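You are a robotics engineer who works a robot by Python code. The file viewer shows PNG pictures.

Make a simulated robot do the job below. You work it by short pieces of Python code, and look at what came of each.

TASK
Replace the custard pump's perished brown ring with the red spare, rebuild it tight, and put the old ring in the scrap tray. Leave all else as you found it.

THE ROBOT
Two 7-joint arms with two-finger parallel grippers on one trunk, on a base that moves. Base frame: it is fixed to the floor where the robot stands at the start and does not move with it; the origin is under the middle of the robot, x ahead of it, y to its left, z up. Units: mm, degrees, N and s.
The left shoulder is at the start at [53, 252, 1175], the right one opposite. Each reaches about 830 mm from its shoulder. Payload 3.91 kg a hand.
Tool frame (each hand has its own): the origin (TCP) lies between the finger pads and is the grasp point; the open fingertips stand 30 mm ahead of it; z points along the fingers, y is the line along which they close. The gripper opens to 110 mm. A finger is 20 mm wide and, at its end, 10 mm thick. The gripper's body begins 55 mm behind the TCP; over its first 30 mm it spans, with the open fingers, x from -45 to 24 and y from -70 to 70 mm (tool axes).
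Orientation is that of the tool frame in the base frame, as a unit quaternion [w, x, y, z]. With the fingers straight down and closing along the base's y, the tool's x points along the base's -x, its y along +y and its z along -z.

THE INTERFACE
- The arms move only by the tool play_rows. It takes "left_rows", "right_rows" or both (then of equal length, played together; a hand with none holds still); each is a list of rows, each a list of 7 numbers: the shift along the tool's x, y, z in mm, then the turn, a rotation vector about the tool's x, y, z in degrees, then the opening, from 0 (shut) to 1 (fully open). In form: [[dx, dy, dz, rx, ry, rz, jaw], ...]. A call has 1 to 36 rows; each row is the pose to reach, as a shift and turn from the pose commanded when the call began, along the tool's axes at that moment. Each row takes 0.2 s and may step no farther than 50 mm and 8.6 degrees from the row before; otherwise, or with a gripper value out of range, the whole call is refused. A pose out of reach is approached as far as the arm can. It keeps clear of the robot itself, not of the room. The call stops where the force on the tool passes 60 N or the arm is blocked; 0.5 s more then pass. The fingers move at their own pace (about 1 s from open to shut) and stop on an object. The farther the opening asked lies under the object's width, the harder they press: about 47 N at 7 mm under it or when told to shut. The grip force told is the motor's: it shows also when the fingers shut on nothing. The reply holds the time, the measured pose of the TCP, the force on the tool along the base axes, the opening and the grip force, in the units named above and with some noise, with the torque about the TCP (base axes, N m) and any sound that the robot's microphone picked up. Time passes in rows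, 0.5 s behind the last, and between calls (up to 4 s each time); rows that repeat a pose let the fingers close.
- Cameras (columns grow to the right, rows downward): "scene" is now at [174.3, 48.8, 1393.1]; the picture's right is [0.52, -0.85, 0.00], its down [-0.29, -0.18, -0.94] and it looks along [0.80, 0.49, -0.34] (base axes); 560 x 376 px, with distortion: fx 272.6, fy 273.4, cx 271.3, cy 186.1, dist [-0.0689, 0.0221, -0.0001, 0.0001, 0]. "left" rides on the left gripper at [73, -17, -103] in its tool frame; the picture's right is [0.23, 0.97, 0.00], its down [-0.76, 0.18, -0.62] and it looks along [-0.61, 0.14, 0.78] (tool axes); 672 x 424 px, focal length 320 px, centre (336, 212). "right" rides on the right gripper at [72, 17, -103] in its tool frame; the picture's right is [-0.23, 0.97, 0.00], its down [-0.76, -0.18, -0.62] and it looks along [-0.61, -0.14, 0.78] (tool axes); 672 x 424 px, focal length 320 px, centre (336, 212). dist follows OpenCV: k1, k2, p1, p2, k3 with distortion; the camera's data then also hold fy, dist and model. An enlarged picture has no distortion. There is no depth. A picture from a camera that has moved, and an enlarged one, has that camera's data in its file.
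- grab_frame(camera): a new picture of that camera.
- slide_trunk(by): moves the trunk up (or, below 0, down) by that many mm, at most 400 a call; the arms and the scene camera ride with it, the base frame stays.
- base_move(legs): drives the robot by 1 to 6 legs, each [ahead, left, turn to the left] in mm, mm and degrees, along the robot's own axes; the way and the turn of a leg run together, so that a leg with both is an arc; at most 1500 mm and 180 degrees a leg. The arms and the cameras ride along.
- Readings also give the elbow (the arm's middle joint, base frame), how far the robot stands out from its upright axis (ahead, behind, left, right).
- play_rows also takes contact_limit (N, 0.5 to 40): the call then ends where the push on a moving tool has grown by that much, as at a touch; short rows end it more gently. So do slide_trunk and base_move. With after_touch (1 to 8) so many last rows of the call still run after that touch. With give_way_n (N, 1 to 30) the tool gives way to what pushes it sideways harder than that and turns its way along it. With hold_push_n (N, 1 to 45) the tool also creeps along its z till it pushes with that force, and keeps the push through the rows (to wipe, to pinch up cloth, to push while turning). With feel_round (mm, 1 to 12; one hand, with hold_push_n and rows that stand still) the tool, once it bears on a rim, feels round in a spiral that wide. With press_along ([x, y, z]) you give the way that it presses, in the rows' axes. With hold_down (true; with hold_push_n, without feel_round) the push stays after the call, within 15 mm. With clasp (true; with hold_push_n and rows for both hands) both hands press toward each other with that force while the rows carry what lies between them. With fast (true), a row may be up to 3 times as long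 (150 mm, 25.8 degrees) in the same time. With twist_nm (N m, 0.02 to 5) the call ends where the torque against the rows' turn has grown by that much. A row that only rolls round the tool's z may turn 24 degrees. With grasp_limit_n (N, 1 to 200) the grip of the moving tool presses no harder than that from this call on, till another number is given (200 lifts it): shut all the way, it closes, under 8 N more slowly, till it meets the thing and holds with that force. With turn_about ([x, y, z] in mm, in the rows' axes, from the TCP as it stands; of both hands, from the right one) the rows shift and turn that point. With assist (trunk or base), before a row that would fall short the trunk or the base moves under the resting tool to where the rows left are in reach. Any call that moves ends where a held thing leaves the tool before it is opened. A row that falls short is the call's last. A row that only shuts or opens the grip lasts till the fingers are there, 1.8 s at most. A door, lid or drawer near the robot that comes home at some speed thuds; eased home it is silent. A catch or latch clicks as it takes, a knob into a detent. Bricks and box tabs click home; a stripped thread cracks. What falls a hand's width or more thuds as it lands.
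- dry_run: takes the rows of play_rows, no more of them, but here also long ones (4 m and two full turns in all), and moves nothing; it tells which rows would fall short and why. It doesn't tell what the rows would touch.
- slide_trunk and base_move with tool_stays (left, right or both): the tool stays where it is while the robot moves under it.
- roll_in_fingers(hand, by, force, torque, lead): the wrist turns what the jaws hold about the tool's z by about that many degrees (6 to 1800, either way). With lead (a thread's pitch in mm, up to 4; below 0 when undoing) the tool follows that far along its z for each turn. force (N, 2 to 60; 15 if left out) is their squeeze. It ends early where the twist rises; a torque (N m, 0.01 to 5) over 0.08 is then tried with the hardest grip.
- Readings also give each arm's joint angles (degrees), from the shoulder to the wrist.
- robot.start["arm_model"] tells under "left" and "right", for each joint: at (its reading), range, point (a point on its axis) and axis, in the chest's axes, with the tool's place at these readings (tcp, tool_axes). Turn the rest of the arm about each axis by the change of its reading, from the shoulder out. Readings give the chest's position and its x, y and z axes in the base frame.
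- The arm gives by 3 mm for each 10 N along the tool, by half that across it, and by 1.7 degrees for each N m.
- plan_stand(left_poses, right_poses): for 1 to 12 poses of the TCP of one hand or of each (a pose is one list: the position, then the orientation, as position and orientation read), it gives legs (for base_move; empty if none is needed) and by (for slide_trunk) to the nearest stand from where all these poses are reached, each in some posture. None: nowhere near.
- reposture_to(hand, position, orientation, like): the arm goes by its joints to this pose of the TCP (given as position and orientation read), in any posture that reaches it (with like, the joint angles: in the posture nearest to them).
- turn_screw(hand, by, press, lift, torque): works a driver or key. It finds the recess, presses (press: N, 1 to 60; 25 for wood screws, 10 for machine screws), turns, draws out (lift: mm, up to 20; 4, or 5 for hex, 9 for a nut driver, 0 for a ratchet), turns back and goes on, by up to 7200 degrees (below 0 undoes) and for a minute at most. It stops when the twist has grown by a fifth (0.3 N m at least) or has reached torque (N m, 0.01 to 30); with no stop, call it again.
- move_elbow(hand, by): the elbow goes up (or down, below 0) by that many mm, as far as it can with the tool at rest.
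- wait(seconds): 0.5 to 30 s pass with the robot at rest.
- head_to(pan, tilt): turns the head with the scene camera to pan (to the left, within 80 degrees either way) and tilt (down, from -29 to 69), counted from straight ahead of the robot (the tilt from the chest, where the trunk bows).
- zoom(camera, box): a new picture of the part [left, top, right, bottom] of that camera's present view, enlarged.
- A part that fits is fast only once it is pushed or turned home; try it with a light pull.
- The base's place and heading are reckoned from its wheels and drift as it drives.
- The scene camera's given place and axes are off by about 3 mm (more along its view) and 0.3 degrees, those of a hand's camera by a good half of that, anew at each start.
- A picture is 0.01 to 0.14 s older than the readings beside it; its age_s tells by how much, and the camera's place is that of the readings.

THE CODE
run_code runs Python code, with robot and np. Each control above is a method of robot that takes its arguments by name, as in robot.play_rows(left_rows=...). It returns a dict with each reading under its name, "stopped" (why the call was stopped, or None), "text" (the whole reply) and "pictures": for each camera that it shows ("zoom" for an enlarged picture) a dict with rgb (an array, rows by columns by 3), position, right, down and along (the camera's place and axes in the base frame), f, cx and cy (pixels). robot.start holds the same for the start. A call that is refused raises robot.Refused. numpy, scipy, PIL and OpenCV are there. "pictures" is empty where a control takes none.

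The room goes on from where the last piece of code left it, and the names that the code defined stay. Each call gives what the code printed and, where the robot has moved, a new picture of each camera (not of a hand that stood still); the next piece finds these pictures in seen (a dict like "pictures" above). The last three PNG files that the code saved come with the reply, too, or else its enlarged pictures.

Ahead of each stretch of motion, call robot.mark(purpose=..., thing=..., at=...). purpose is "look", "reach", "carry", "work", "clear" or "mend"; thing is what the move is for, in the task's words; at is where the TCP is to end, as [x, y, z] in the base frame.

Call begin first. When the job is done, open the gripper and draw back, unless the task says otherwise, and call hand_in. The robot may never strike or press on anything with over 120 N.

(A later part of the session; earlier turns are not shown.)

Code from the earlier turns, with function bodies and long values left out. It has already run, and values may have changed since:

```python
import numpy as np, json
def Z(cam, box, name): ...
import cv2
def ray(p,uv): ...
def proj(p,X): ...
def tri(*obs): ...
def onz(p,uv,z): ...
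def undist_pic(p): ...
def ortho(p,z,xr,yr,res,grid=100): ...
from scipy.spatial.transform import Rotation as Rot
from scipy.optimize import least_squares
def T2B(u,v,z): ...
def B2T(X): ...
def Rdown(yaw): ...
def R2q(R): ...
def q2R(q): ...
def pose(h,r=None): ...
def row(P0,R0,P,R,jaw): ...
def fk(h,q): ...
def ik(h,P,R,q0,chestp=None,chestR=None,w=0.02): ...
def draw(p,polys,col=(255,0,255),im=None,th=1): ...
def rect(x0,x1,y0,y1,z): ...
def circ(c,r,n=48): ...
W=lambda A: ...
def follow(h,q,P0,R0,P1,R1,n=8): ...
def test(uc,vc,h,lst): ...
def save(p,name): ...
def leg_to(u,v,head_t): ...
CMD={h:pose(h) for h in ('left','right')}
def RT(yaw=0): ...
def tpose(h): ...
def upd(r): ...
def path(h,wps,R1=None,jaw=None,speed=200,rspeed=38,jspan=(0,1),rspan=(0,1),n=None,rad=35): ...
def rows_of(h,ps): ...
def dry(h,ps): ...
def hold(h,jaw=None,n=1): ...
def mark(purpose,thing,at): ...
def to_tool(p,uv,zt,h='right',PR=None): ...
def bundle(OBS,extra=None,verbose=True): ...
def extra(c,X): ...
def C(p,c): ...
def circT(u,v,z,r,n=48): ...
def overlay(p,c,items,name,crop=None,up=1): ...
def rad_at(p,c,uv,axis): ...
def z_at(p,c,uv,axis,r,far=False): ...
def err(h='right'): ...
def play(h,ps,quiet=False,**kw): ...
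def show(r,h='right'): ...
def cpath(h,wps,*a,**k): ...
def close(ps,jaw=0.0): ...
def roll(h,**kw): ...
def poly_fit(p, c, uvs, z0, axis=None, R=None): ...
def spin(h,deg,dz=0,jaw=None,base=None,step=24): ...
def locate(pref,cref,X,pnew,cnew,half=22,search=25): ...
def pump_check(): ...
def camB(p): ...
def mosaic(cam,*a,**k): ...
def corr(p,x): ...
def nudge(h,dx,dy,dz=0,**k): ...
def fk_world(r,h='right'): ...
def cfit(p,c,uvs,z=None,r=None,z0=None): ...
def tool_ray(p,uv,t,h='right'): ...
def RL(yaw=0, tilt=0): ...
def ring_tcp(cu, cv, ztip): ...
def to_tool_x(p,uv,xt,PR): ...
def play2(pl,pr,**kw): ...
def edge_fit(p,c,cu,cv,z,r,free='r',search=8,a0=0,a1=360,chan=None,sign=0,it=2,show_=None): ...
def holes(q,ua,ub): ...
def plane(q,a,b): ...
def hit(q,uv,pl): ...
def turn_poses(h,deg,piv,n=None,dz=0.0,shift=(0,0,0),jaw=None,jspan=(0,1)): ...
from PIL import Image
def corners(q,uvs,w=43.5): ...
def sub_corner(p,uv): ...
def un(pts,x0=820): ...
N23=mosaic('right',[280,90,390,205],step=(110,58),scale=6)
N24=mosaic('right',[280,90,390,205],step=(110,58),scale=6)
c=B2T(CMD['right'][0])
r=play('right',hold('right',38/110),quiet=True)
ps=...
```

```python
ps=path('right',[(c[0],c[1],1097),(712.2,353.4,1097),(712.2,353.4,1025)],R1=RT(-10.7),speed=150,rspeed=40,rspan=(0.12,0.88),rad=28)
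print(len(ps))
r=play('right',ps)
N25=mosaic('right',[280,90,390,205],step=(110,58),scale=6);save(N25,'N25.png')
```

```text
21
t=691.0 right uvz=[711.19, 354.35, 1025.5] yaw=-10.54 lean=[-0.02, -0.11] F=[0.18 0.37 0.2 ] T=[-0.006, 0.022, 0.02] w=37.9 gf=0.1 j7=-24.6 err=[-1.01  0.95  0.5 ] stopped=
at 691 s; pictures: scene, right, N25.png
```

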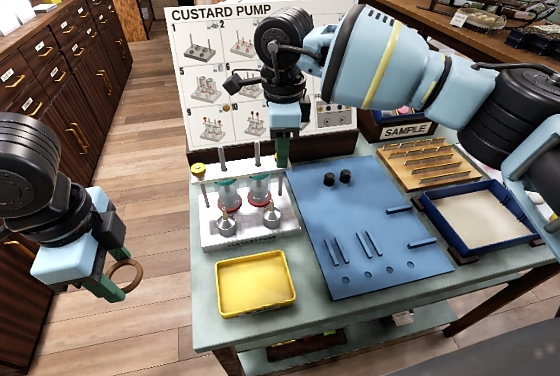

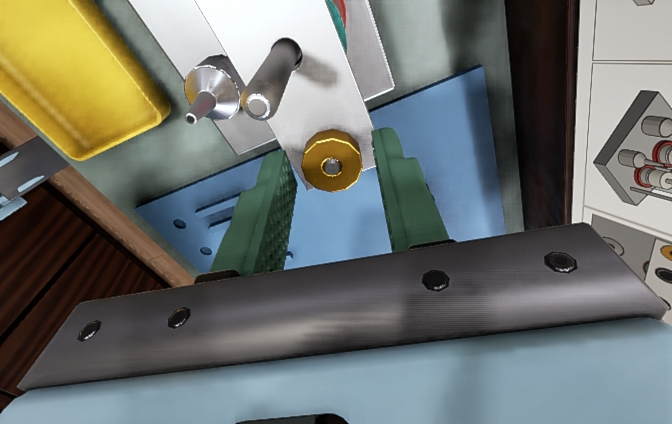

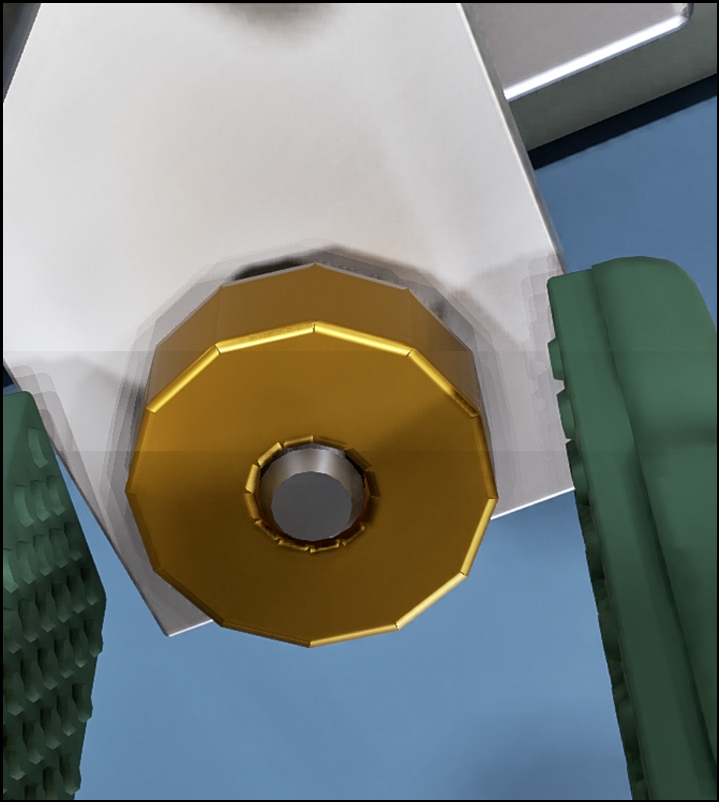

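```python
mark('work','right brass nut',(712,353.7,1024))
r=play('right',close(nudge('right',0.4,0,0.5,n=2)),grasp_limit_n=45)
ps=[(CMD['right'][0]-np.array([0,0,3.0*k*1.25/360]),CMD['right'][1]@Rot.from_rotvec([0,0,np.radians(3.0*k)]).as_matrix(),0.0) for k in range(1,37)]
r=play('right',ps,twist_nm=0.3)
print(r['stopped'],r.get('heard'))
N26=mosaic('right',[280,90,390,205],step=(110,58),scale=6);save(N26,'N26.png')
```

```text
t=691.9 right uvz=[711.05, 354.18, 1025.5] yaw=-10.54 lean=[-0.02, -0.11] F=[-0.83 -0.54 -0.2 ] T=[0.06, -0.104, -0.05] w=26.0 gf=47.1 j7=-24.6 err=[-0.75  0.7   1.  ] stopped=
t=692.7 right uvz=[710.66, 354.26, 1025.5] yaw=-11.80 lean=[0.0, 0.0] F=[-0.69 -0.37  0.1 ] T=[-0.008, 0.012, -0.16] w=26.1 gf=47.1 j7=-23.3 err=[0. 0. 0.] stopped=stopped in row 2 (right hand): the torque grew by the amount asked; the commanded pose is 
stopped in row 2 (right hand): the torque grew by the amount asked; the commanded pose is now the measured one None
at 693 s; pictures: scene, right, N26.png
```

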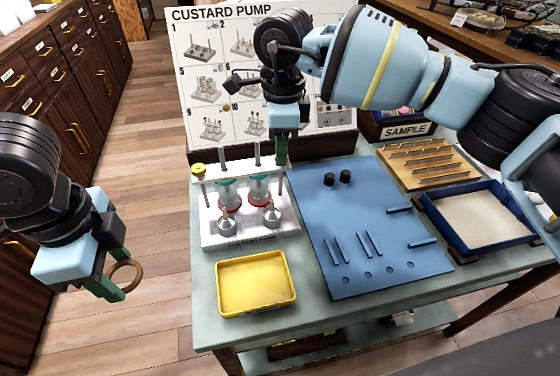

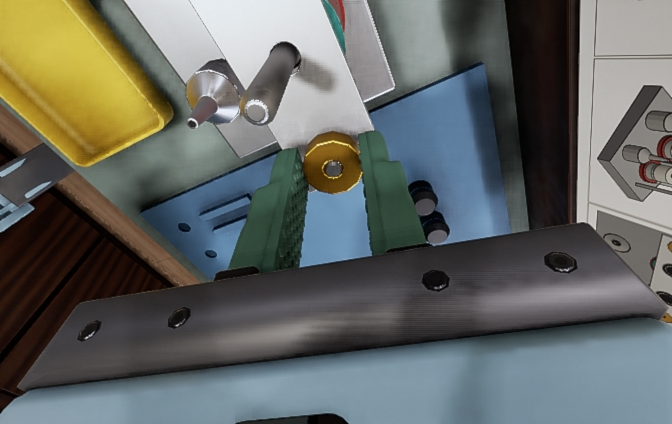

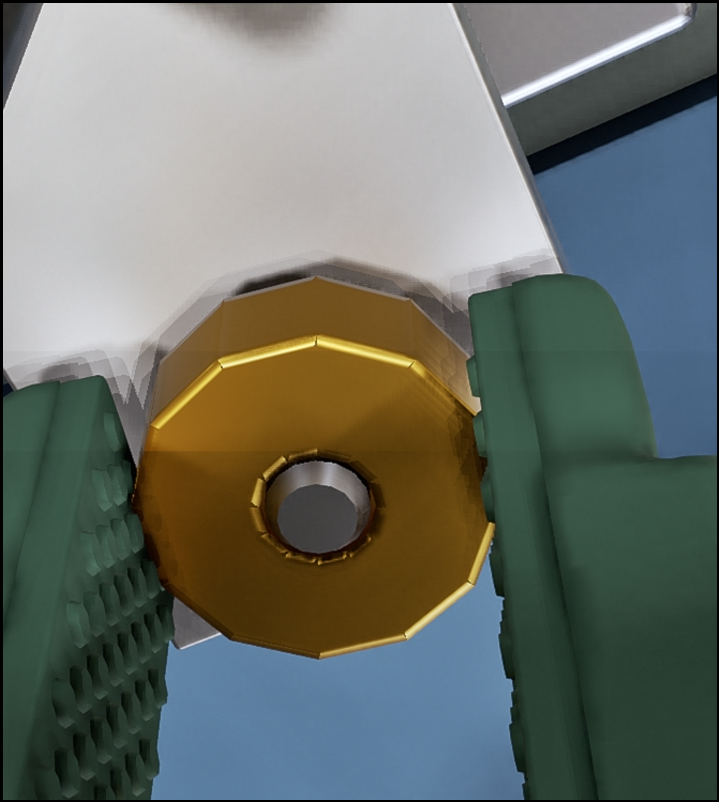

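```python
ps=[(CMD['right'][0],CMD['right'][1]@Rot.from_rotvec([0,0,np.radians(1.5*k)]).as_matrix(),0.0) for k in range(1,11)]
r=play('right',ps,twist_nm=0.75)
print(r['stopped'],r.get('heard'))
N27=mosaic('right',[280,90,390,205],step=(110,58),scale=6);save(N27,'N27.png')
```

```text
t=695.9 right uvz=[710.74, 354.65, 1025.7] yaw=-25.81 lean=[-0.07, -0.22] F=[-0.85 -2.58 -0.5 ] T=[-0.014, -0.018, 0.27] w=27.0 gf=46.9 j7=-9.7 err=[0.08 0.39 0.2 ] stopped=
None None
at 696 s; pictures: scene, right, N27.png
```

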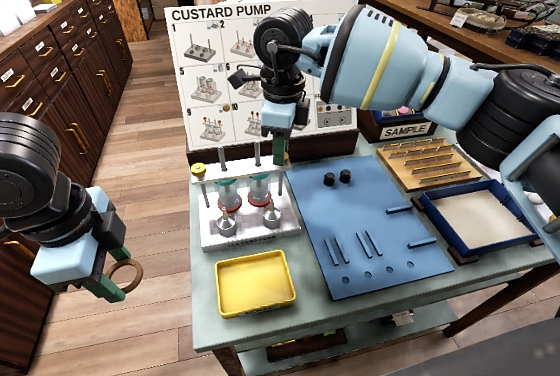

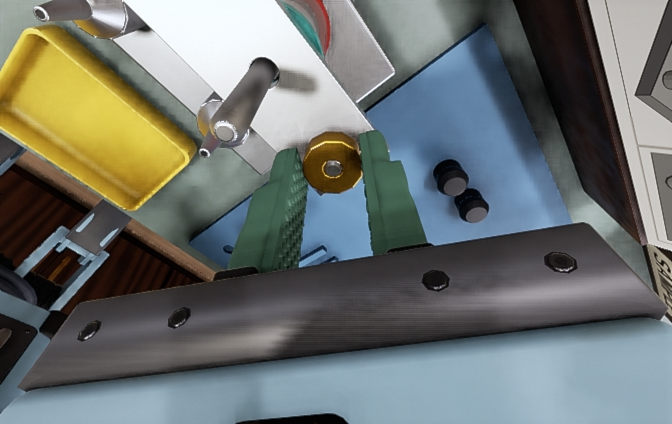

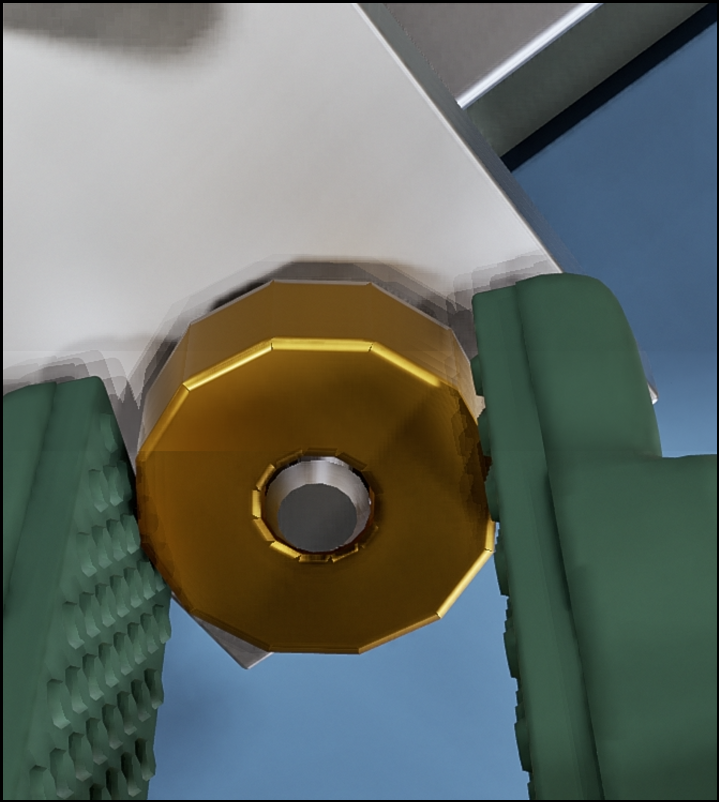

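```python
K1=mosaic('right',[415,145,505,235],step=(90,45),scale=8);save(K1,'K1.png')
K2=mosaic('scene',[315,160,360,195],step=(45,35),scale=18);save(K2,'K2.png')
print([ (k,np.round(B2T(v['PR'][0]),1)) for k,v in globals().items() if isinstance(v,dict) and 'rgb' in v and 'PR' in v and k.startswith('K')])
```

```text
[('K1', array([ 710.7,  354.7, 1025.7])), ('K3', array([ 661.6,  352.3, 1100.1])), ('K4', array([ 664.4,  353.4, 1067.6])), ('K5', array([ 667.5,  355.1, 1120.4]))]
at 696 s; pictures: K1.png, K2.png
```

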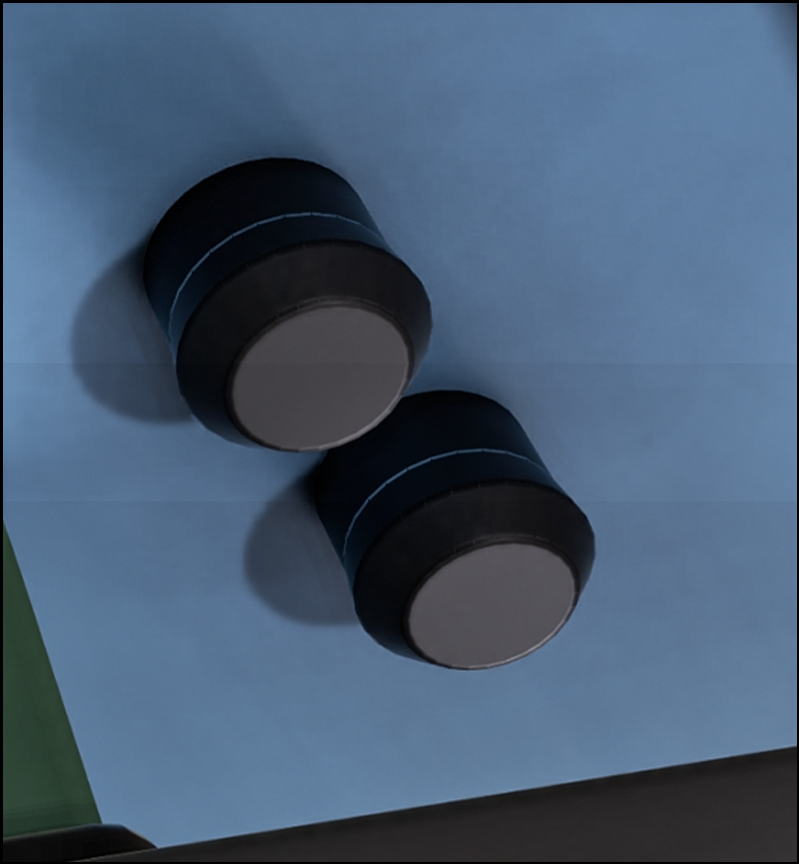

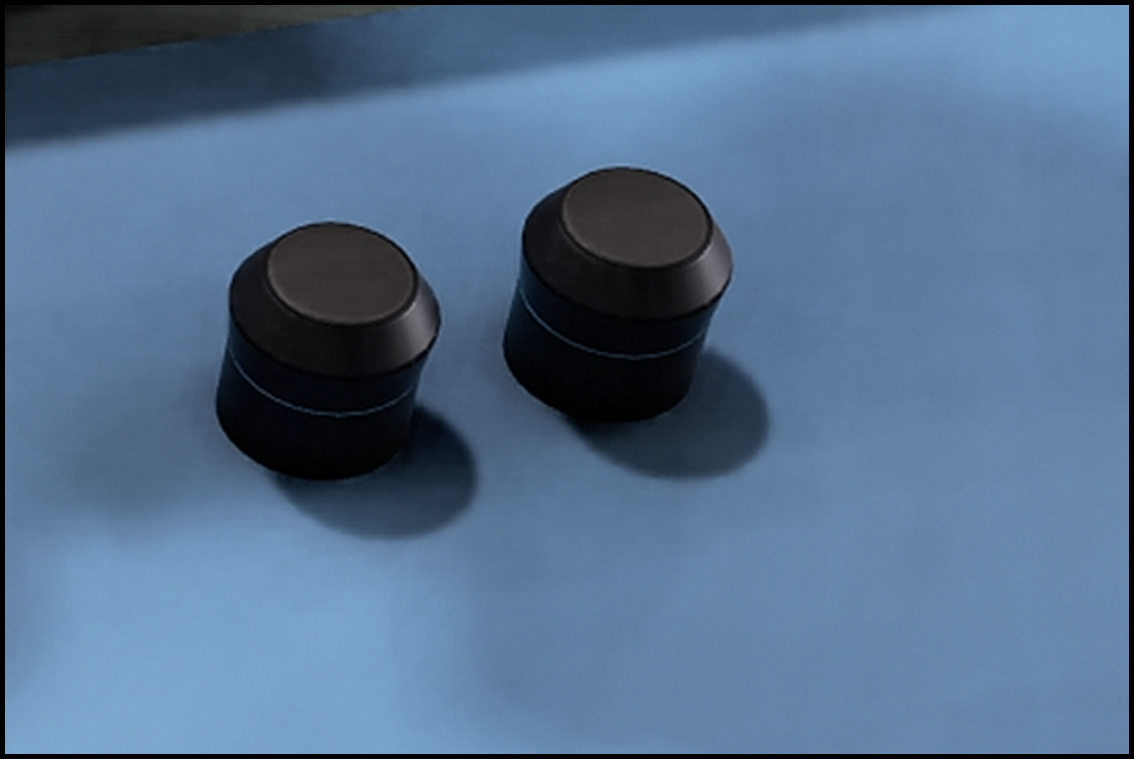

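```python
def tri(q1,uv1,q2,uv2):
    o1,d1=ray(q1,uv1);o2,d2=ray(q2,uv2)
    t=np.linalg.lstsq(np.c_[d1,-d2],o2-o1,rcond=None)[0];a=o1+t[0]*d1;b=o2+t[1]*d2
    return B2T((a+b)/2),np.linalg.norm(a-b)
print(tri(C(K1,'r'),(320,377),C(K2,'s'),(341,273)),tri(C(K1,'r'),(491,606),C(K2,'s'),(637,218)))
for uv in[(320,377),(491,606)]:
    X=B2T(onz(C(K1,'r'),uv,896));print(X,edge_fit(K1,'r',X[0],X[1],896,9.3,search=6))
print(B2T(onz(C(K2,'s'),(341,273),896)),B2T(onz(C(K2,'s'),(637,218),896)))
```

```text
(array([843.92, 384.3 , 895.98]), np.float64(2.282255859262847)) (array([886.59, 385.47, 896.08]), np.float64(2.4719674200773816))
[842.46 384.14 896.  ] [842.87 383.95 896.     9.47   0.1   87.  ]
[884.97 385.25 896.  ] [885.31 385.19 896.     9.58   0.07  90.  ]
[845.18 385.16 896.  ] [888.06 386.64 896.  ]
at 696 s; pictures: none, as the robot has not moved
```

```python
c=B2T(CMD['right'][0])
mark('clear','right brass nut',(c[0],c[1],1065))
r=play('right',hold('right',40/110),quiet=True)
mark('reach','left black knob',(843.3,384.3,904))
ps=path('right',[(c[0],c[1],1066),(800,375,1050),(843.3,384.3,975),(843.3,384.3,940)],R1=RT(0),speed=170,rspan=(0.15,0.9),rad=28)
r=play('right',ps)
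K6=mosaic('right',[280,80,390,195],step=(110,58),scale=6);save(K6,'K6.png')
```

```text
t=699.3 right uvz=[844.25, 385.4, 939.8] yaw=0.37 lean=[-0.26, -0.32] F=[ 0.03 -0.82 -0.9 ] T=[0.016, 0.027, -0.01] w=39.9 gf=0.0 j7=-53.3 err=[ 0.95  1.1  -0.2 ] stopped=
at 699 s; pictures: scene, right, K6.png
```

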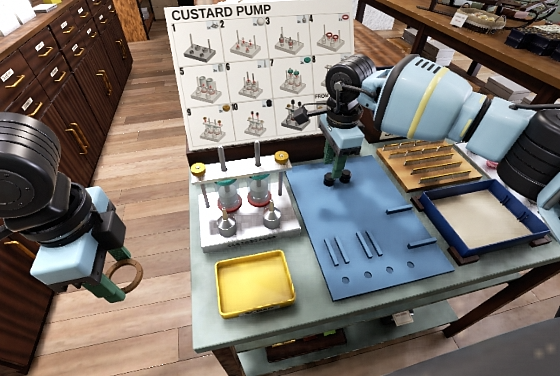

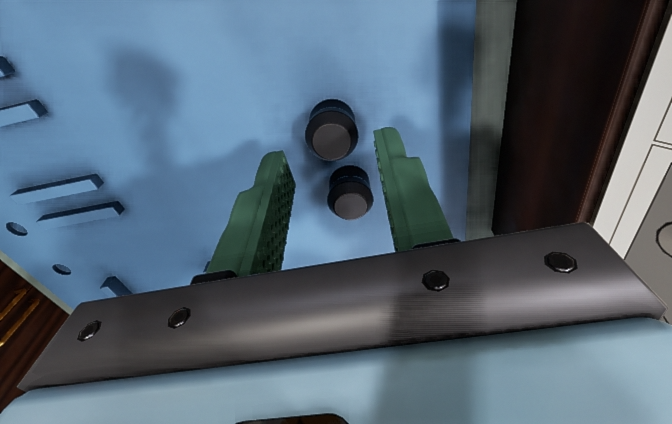

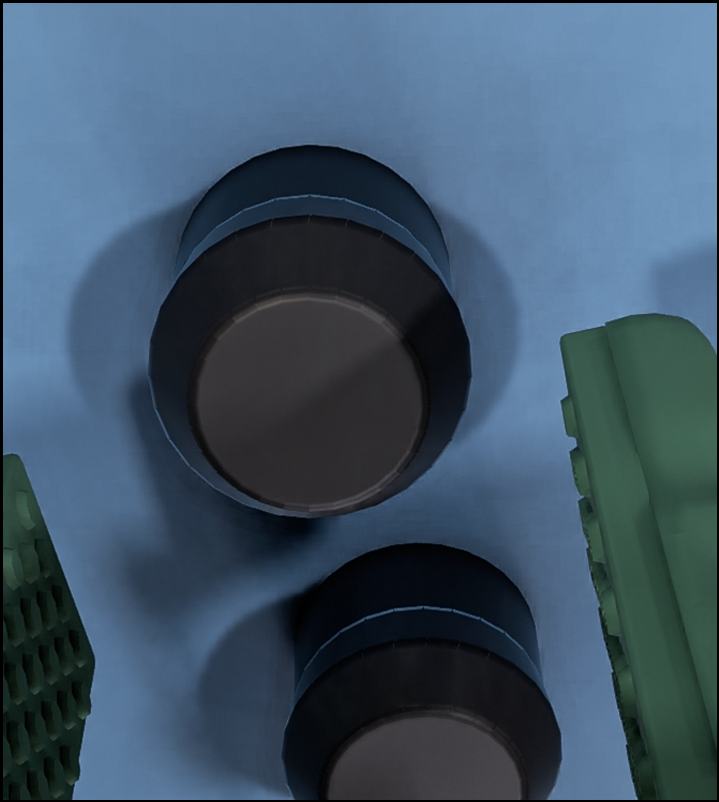

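```python
q=C(K6,'r');P,R=K6['PR'];X=onz(q,(310,402),896);kt=R.T@(X-P);print(B2T(X),kt)
assert abs(kt[0])<4 and abs(kt[1])<4
d=B2T(X-P);c=B2T(CMD['right'][0])
r=play('right',close(path('right',[(c[0]+d[0]+1.2,c[1]+d[1],904)],speed=80)),grasp_limit_n=40)
K7=mosaic('right',[280,100,390,235],step=(110,68),scale=6);save(K7,'K7.png')
```

```text
[842.57 385.04 896.  ] [ 1.48 -0.1  43.81]
t=701.3 right uvz=[843.52, 384.84, 903.7] yaw=0.37 lean=[-0.26, -0.32] F=[-0.17  0.65  0.5 ] T=[-0.041, -0.002, 0.05] w=25.9 gf=36.9 j7=-53.8 err=[ 0.7   0.89 -0.3 ] stopped=
at 701 s; pictures: scene, right, K7.png
```

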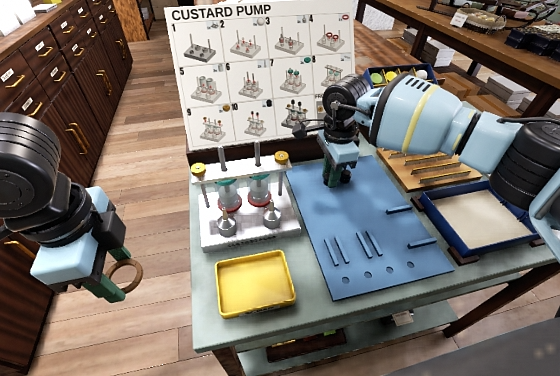

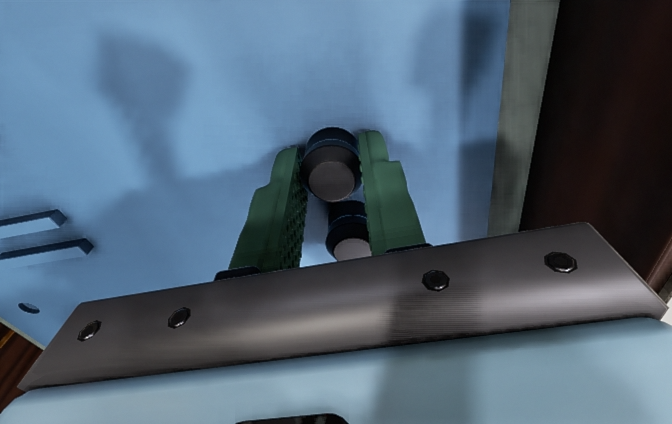

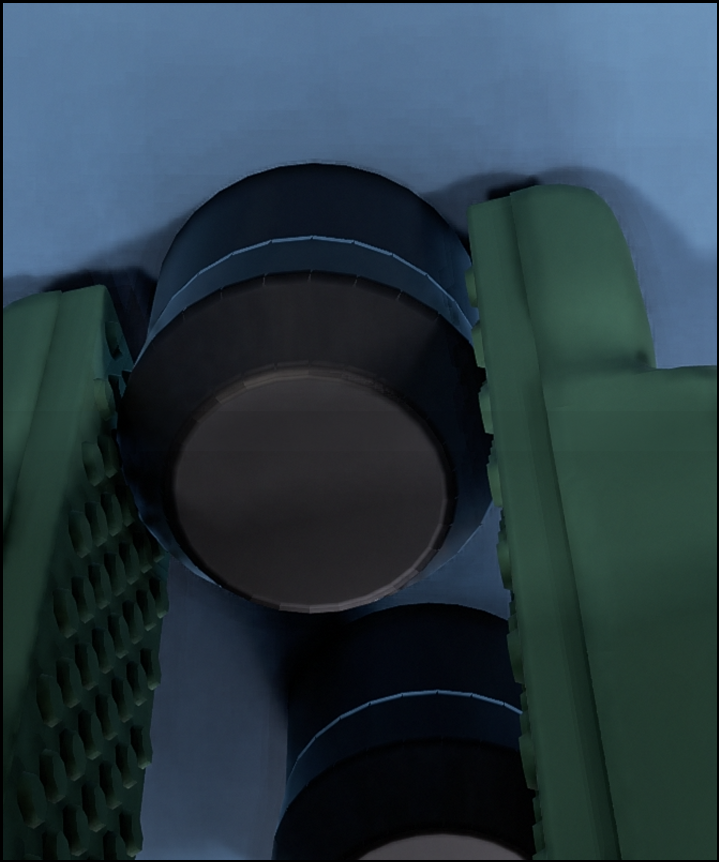

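```python
q=C(K7,'r');P,R=K7['PR'];X=onz(q,(311,490),896);KT=R.T@(X-P);print(B2T(X),KT)
e=edge_fit(K7,'r',*B2T(X)[:2],896,9.5,search=6);print(e,R.T@(T2B(*e[:3])-P))
S35=mosaic('scene',[185,130,300,255],step=(58,42),scale=10);save(S35,'S35.png')
tg=(599.0+KT[0],353.3-KT[1]-0.5)
mark('carry','left black knob',(tg[0],tg[1],1068))
c=B2T(CMD['right'][0])
r=play('right',path('right',[(c[0],c[1],c[2]+8)],speed=25),contact_limit=8,quiet=True)
if not r['stopped']:
    ps=path('right',[(c[0],c[1],990),(745,366,1122),(tg[0],tg[1],1122)],speed=190,rad=60)
    print(len(ps),dry('right',ps))
    r=play('right',ps)
else: show(r,'right')
K8=mosaic('right',[280,70,390,205],step=(110,68),scale=6);save(K8,'K8.png')
```

```text
[841.99 385.02 896.  ] [1.49 0.24 7.71]
[842.15 385.   896.     9.5    0.09  79.  ] [1.34 0.21 7.71]
15 every row is in reach
t=705.6 right uvz=[601.43, 350.21, 1121.1] yaw=0.37 lean=[-0.15, -0.33] F=[-0.31 -0.04  0.3 ] T=[-0.027, 0.016, -0.04] w=26.0 gf=36.7 j7=-33.2 err=[ 0.93 -2.35 -0.9 ] stopped=
at 706 s; pictures: scene, right, S35.png, K8.png
```

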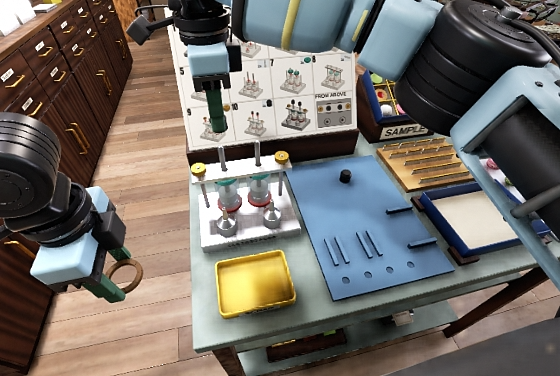

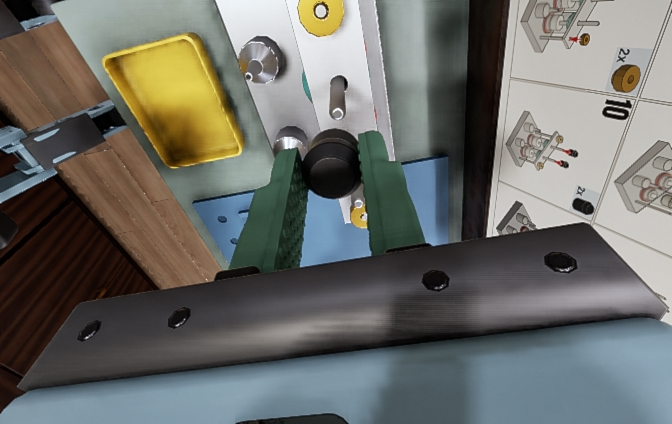

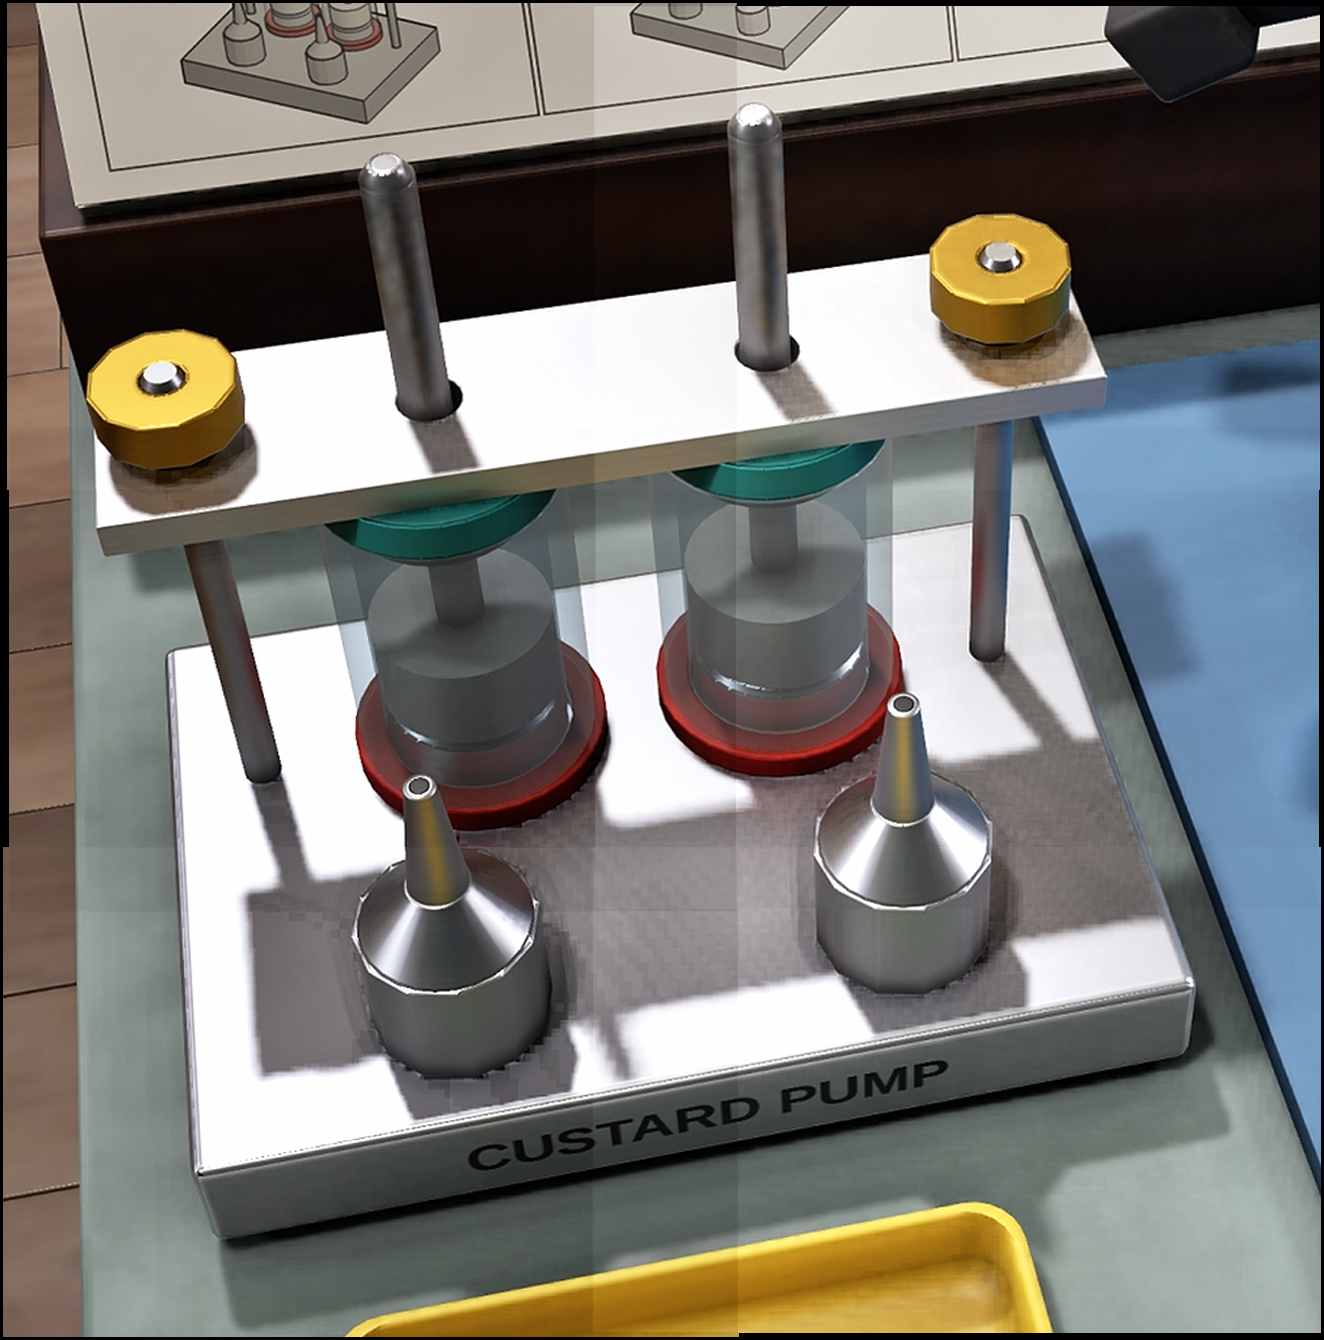

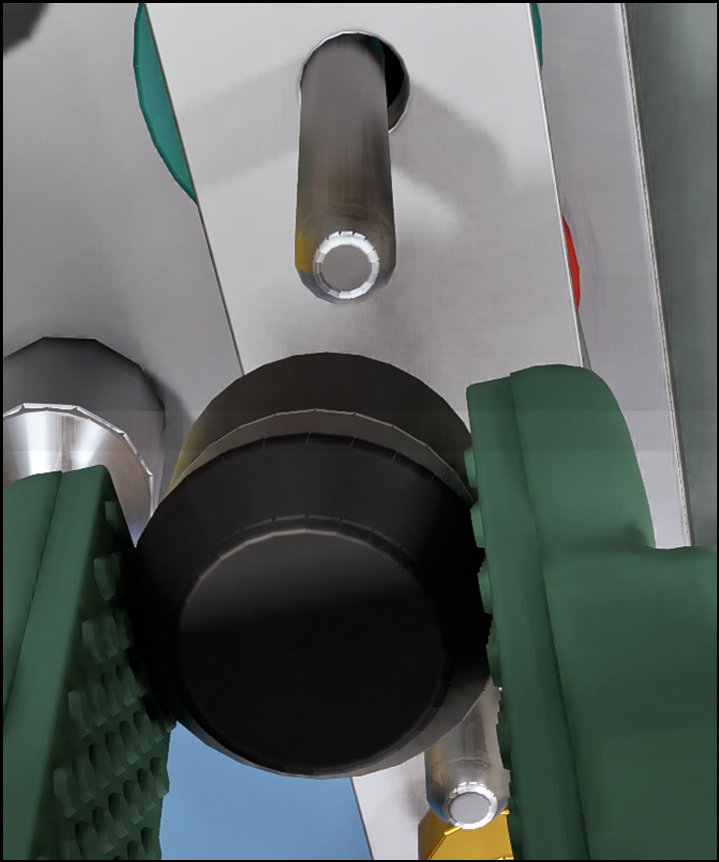

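```python
def gam(im,g=0.5): return (255*(im/255.)**g).astype(np.uint8)
K9=mosaic('right',[280,100,390,235],step=(110,68),scale=6)
im=np.hstack([gam(K7['rgb'][120:660,90:530]),gam(K9['rgb'][120:660,90:530])])
Image.fromarray(cv2.resize(im,None,fx=1.8,fy=1.8,interpolation=cv2.INTER_CUBIC)).save('cmp.png')
```

```text
at 706 s; pictures: cmp.png
```

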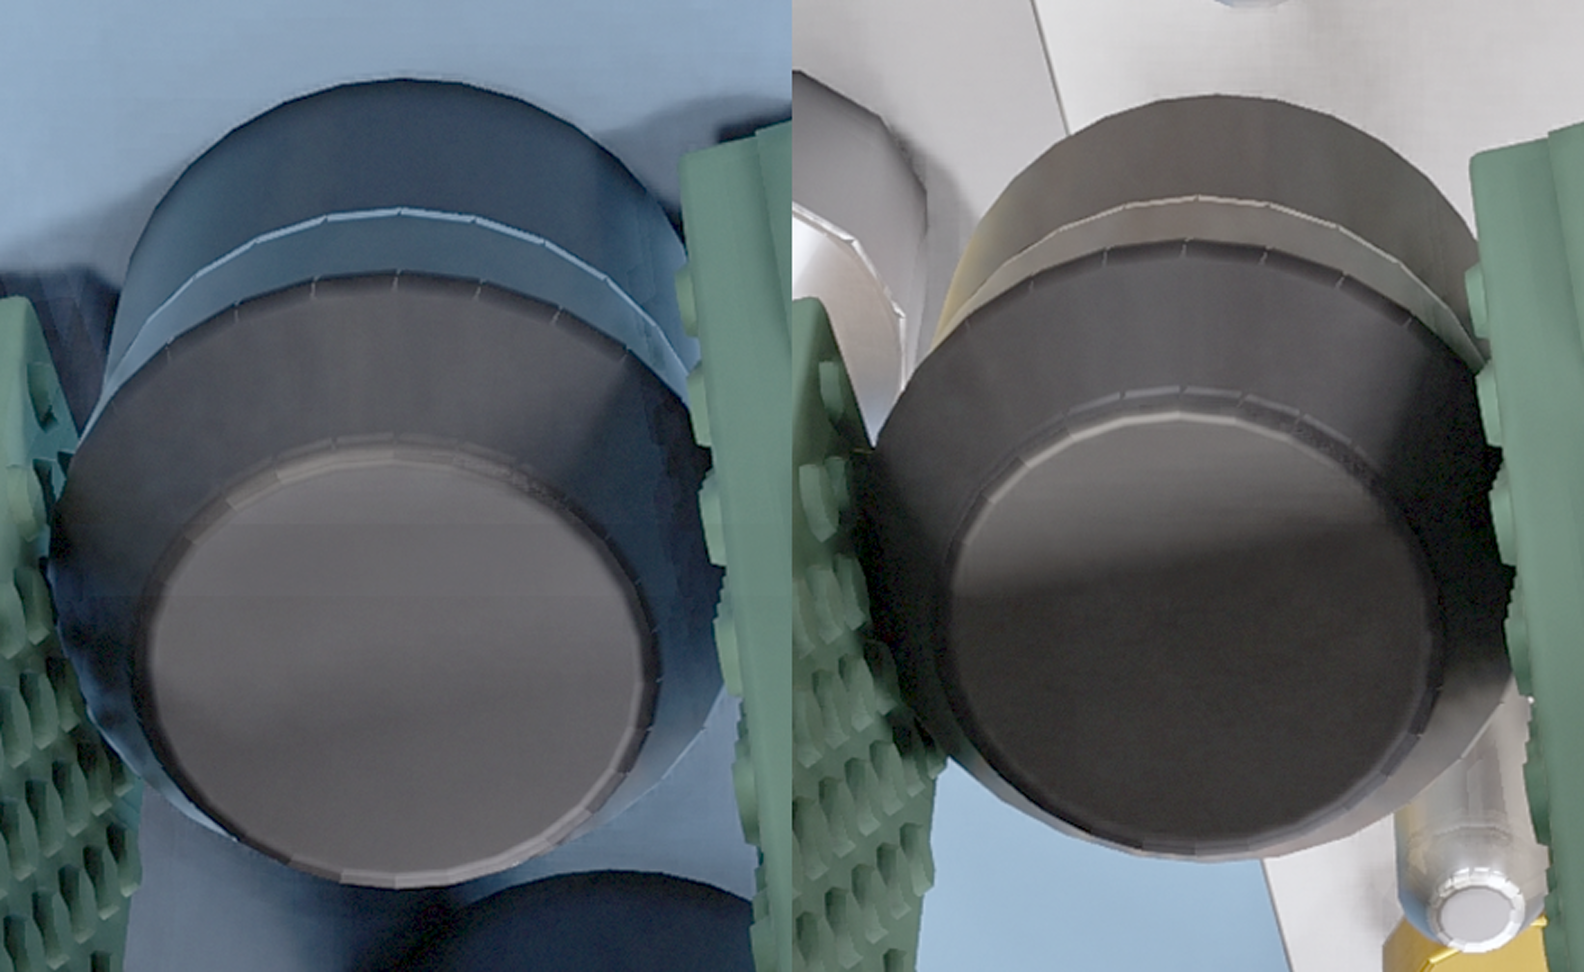

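```python
def u7(p,x0=0): return [((x-x0)/1.8+90,y/1.8+120) for x,y in p]
arcs7={'base':u7([(200,160),(262,113),(332,86),(404,77),(477,85),(545,110),(603,147),(660,207)]),
 'waist':u7([(150,318),(198,277),(259,242),(329,216),(402,209),(476,216),(546,240),(607,280),(655,328)]),
 'rim':u7([(168,345),(238,305),(315,279),(399,270),(481,279),(560,307),(627,347),(85,705),(150,790),(680,750)][:7]),
 'top':u7([(395,464),(280,488),(190,555),(152,660),(185,775),(290,858),(395,876),(520,850),(610,775),(640,670),(605,560),(510,487)])}
arcs9={'base':u7([(1010,182),(1075,133),(1148,103),(1221,95),(1290,104),(1360,130),(1420,172),(1465,230)],792),
 'waist':u7([(1000,272),(1058,231),(1124,207),(1198,197),(1271,204),(1341,227),(1398,263),(1450,315)],792),
 'rim':u7([(965,322),(1031,280),(1106,250),(1186,239),(1267,247),(1343,274),(1410,316)],792),
 'top':u7([(1183,420),(1073,442),(990,505),(955,615),(985,735),(1090,822),(1185,838),(1300,815),(1390,740),(1425,635),(1385,520),(1290,441)],792)}
def tool_rays(p,uvs):
    q=C(p,'r');P,R=p['PR'];out=[]
    for uv in uvs:
        o,d=ray(q,uv);out.append((R.T@(o-P),R.T@d))
    return out
def circ_res(rays,c,ax,r):
    res=[]
    for o,d in rays:
        X=o+d*((c-o)@ax)/(d@ax);res.append(np.linalg.norm(X-c)-r)
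    return np.array(res)
P,R=K7['PR'];up=R.T@np.array([0,0,-1.]);top0=R.T@(T2B(842.15,385.0,896)-P)
KM={}
for k,v in arcs7.items():
    rs=tool_rays(K7,v)
    h0={'base':25,'waist':13,'rim':6,'top':0}[k]
    s=least_squares(lambda x:np.r_[circ_res(rs,top0+up*x[0],up,x[1]),0.05*(x[0]-h0)],[h0,12]);KM[k]=s.x;print(k,s.x,np.std(s.fun))
def knob_fit(p,arcs):
    rr={k:tool_rays(p,v) for k,v in arcs.items()}
    def f(x):
        ax=np.array([x[3],x[4],1.]);ax/=np.linalg.norm(ax)
        return np.concatenate([circ_res(rr[k],x[:3]+ax*KM[k][0],ax,KM[k][1]) for k in rr])
    s=least_squares(f,[*top0,0,0]);x=s.x;ax=np.array([x[3],x[4],1.]);ax/=np.linalg.norm(ax)
    print('top',x[:3],'tilt',np.degrees(np.arctan(x[3:])),'mouth',x[:3]+25*ax,'rms',np.std(s.fun));return x[:3],ax
knob_fit(K7,arcs7);kt,kax=knob_fit(K9,arcs9)
q=C(K8,'r');P,R=K8['PR'];X=onz(q,(346,266),1045.5);print('rod top',B2T(X),R.T@(X-P))
print('rod B',B2T(onz(q,(472,806),1045.5)))
print('scene rod tops',B2T(onz(C(S35,'s'),(385,163),1045.5)),B2T(onz(C(S35,'s'),(753,113),1045.5)),'studs',B2T(onz(C(S35,'s'),(159,372),1005.6)),B2T(onz(C(S35,'s'),(1000,251),1005.6)))
```

```text
base [25.15 12.75] 0.09768401393795272
waist [13.15 12.62] 0.060317353345646155
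rim [ 6.2 13.5] 0.028648636652876692
top [-0.7  9.3] 0.06452191294750713
top [1.36 0.16 7.7 ] tilt [-0.43  0.81] mouth [ 1.17  0.51 32.7 ] rms 0.056373522786443475
top [ 0.24 -0.16 12.44] tilt [-5.49  1.98] mouth [-2.15  0.7  37.31] rms 0.07989022930044241
rod top [ 598.94  353.15 1045.5 ] [ 2.27  3.39 75.59]
rod B [ 665.32  353.26 1045.5 ]
scene rod tops [ 598.69  354.03 1045.5 ] [ 664.88  354.59 1045.5 ] studs [ 552.24  353.6  1005.6 ] [ 712.31  354.24 1005.6 ]
at 706 s; pictures: none, as the robot has not moved
```

```python
K10=mosaic('scene',[200,100,240,160],step=(40,30),scale=16)
q=C(K10,'s');P,R=pose('right');im=np.ascontiguousarray(gam(K10['rgb'],0.6))
e1=np.cross(kax,[0,1,0]);e1/=np.linalg.norm(e1);e2=np.cross(kax,e1)
for k in('base','rim'):
    for a in np.radians(np.arange(0,360,10)):
        X=P+R@(kt+kax*KM[k][0]+KM[k][1]*(np.cos(a)*e1+np.sin(a)*e2));cv2.circle(im,tuple(int(t) for t in proj(q,X)),2,(255,0,0),-1)
for sx in(-10,10):
    for sy in(-23,-13): cv2.circle(im,tuple(int(t) for t in proj(q,P+R@np.array([sx,sy,30]))),3,(255,255,0),-1)
Image.fromarray(im).save('K10.png')
```

```text
at 706 s; pictures: K10.png
```

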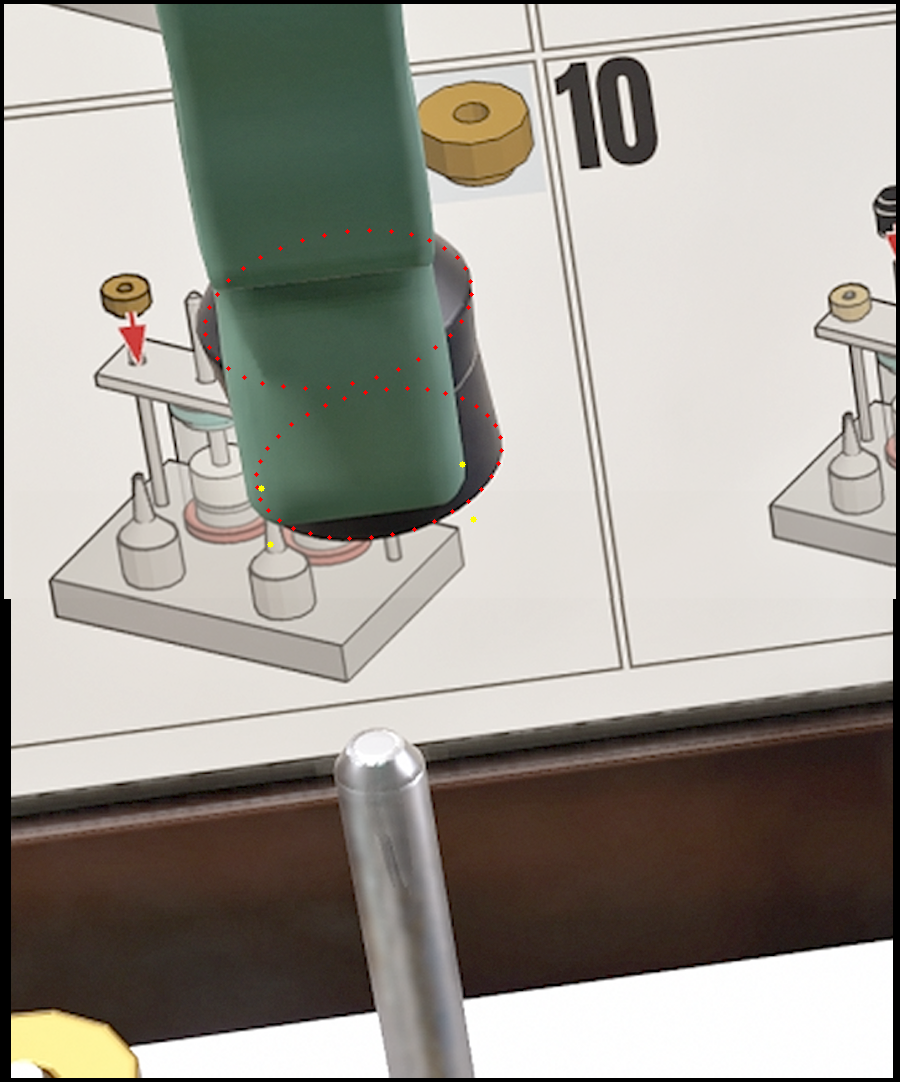

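```python
def align_R(Rc,Rm,ax):
    a=Rm@ax;b=np.array([0,0,-1.]);v=np.cross(a,b)
    return Rot.from_rotvec(v/np.linalg.norm(v)*np.arccos(np.clip(a@b,-1,1))).as_matrix()@Rc
ax=np.array([np.tan(np.radians(-5.1)),np.tan(np.radians(1.2)),1]);ax/=np.linalg.norm(ax)
mouth=np.array([-2.0,0.45,37.3])
R1=align_R(CMD['right'][1],pose('right')[1],ax)
rodA=np.array([598.9,353.3,1045.5])
tgt=rodA+np.array([0,0,7])-B2T(R1@mouth)-np.array([0.4,-0.8,0]);print(tgt)
r=play('right',path('right',[tuple(tgt)],R1=R1,speed=60))
P,R=pose('right');print('mouth',B2T(P+R@mouth),B2T(R@ax))
def knob_overlay(name,box,top,ax):
    K=mosaic('scene',box,step=(40,30),scale=16)
    q=C(K,'s');P,R=pose('right');im=np.ascontiguousarray(gam(K['rgb'],0.6))
    e1=np.cross(ax,[0,1,0]);e1/=np.linalg.norm(e1);e2=np.cross(ax,e1)
    for k in('base','rim'):
        for a in np.radians(np.arange(0,360,10)):
            X=P+R@(top+ax*KM[k][0]+KM[k][1]*(np.cos(a)*e1+np.sin(a)*e2));cv2.circle(im,tuple(int(t) for t in proj(q,X)),2,(255,0,0),-1)
    Image.fromarray(im).save(name);return K
K11=knob_overlay('K11.png',[200,115,240,175],mouth-25*ax,ax)
K12=mosaic('right',[280,70,390,205],step=(110,68),scale=6);save(K12,'K12.png')
```

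```text
[ 599.72  354.24 1089.84]
t=706.9 right uvz=[600.32, 353.71, 1091.0] yaw=0.35 lean=[-5.04, -0.88] F=[1.  0.4 0.1] T=[-0.035, 0.028, 0.01] w=26.0 gf=36.1 j7=-32.5 err=[ 0.6  -0.52  1.16] stopped=
mouth [ 599.03  353.6  1053.67] [ 0.    0.01 -1.  ]
at 707 s; pictures: scene, right, K11.png, K12.png
```

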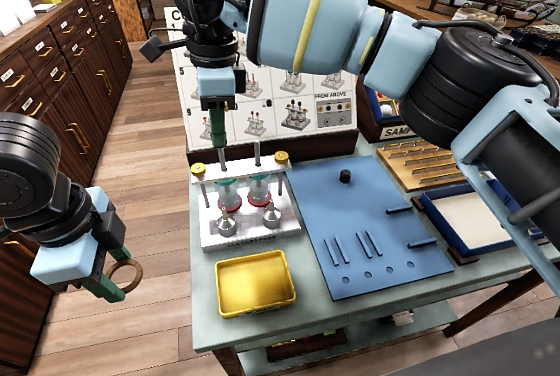

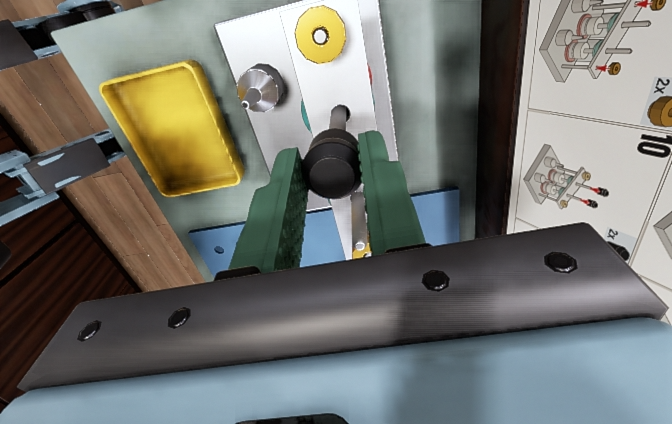

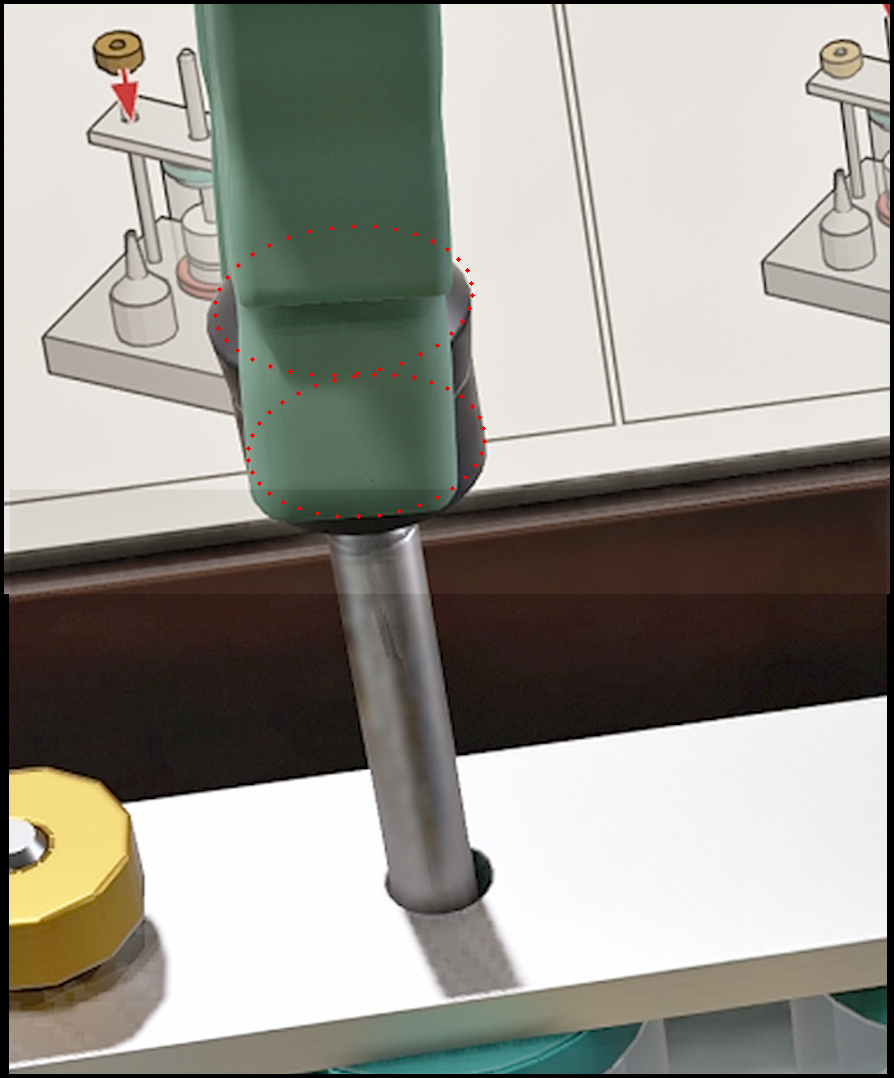

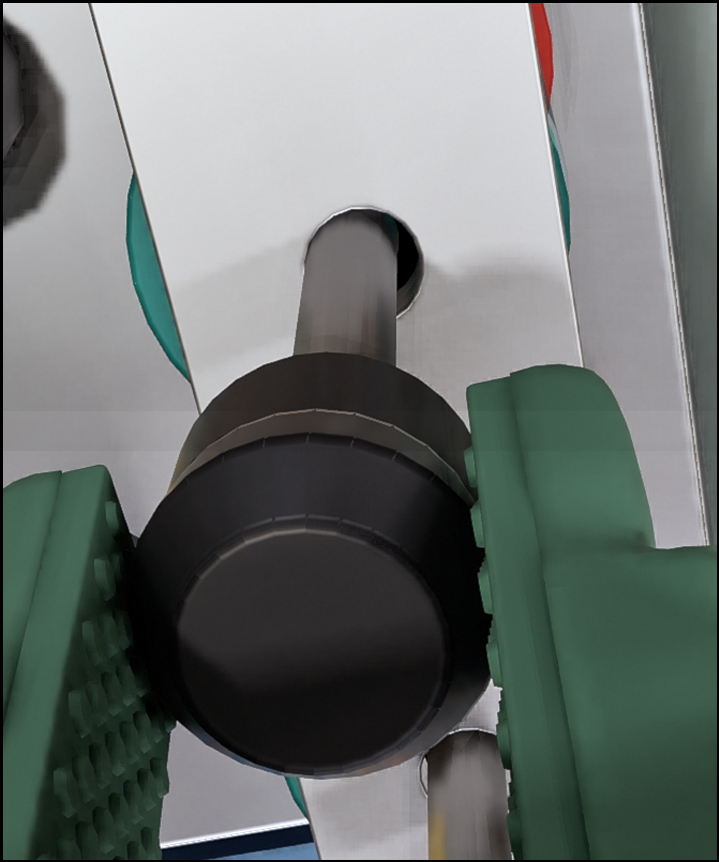

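```python
c=B2T(CMD['right'][0])
r=play('right',path('right',[(c[0]-0.2,c[1]+0.2,1066)],speed=20),contact_limit=7)
P,R=pose('right');print('mouth',B2T(P+R@mouth),r.get('heard'))
K13=knob_overlay('K13.png',[200,115,240,175],mouth-25*ax,ax)
K14=mosaic('right',[280,70,390,205],step=(110,68),scale=6);save(K14,'K14.png')
```

```text
t=709.1 right uvz=[599.25, 352.51, 1072.0] yaw=0.34 lean=[-5.29, -1.08] F=[-0.17  1.16  0.4 ] T=[-0.133, 0.048, 0.0] w=26.0 gf=36.4 j7=-32.4 err=[-0.32 -1.88 -0.01] stopped=stopped in row 9 (right hand): the force on the tool changed by as much as was asked; the 
    heard : snap
mouth [ 597.8   352.26 1034.67] snap
at 709 s; pictures: scene, right, K13.png, K14.png
```

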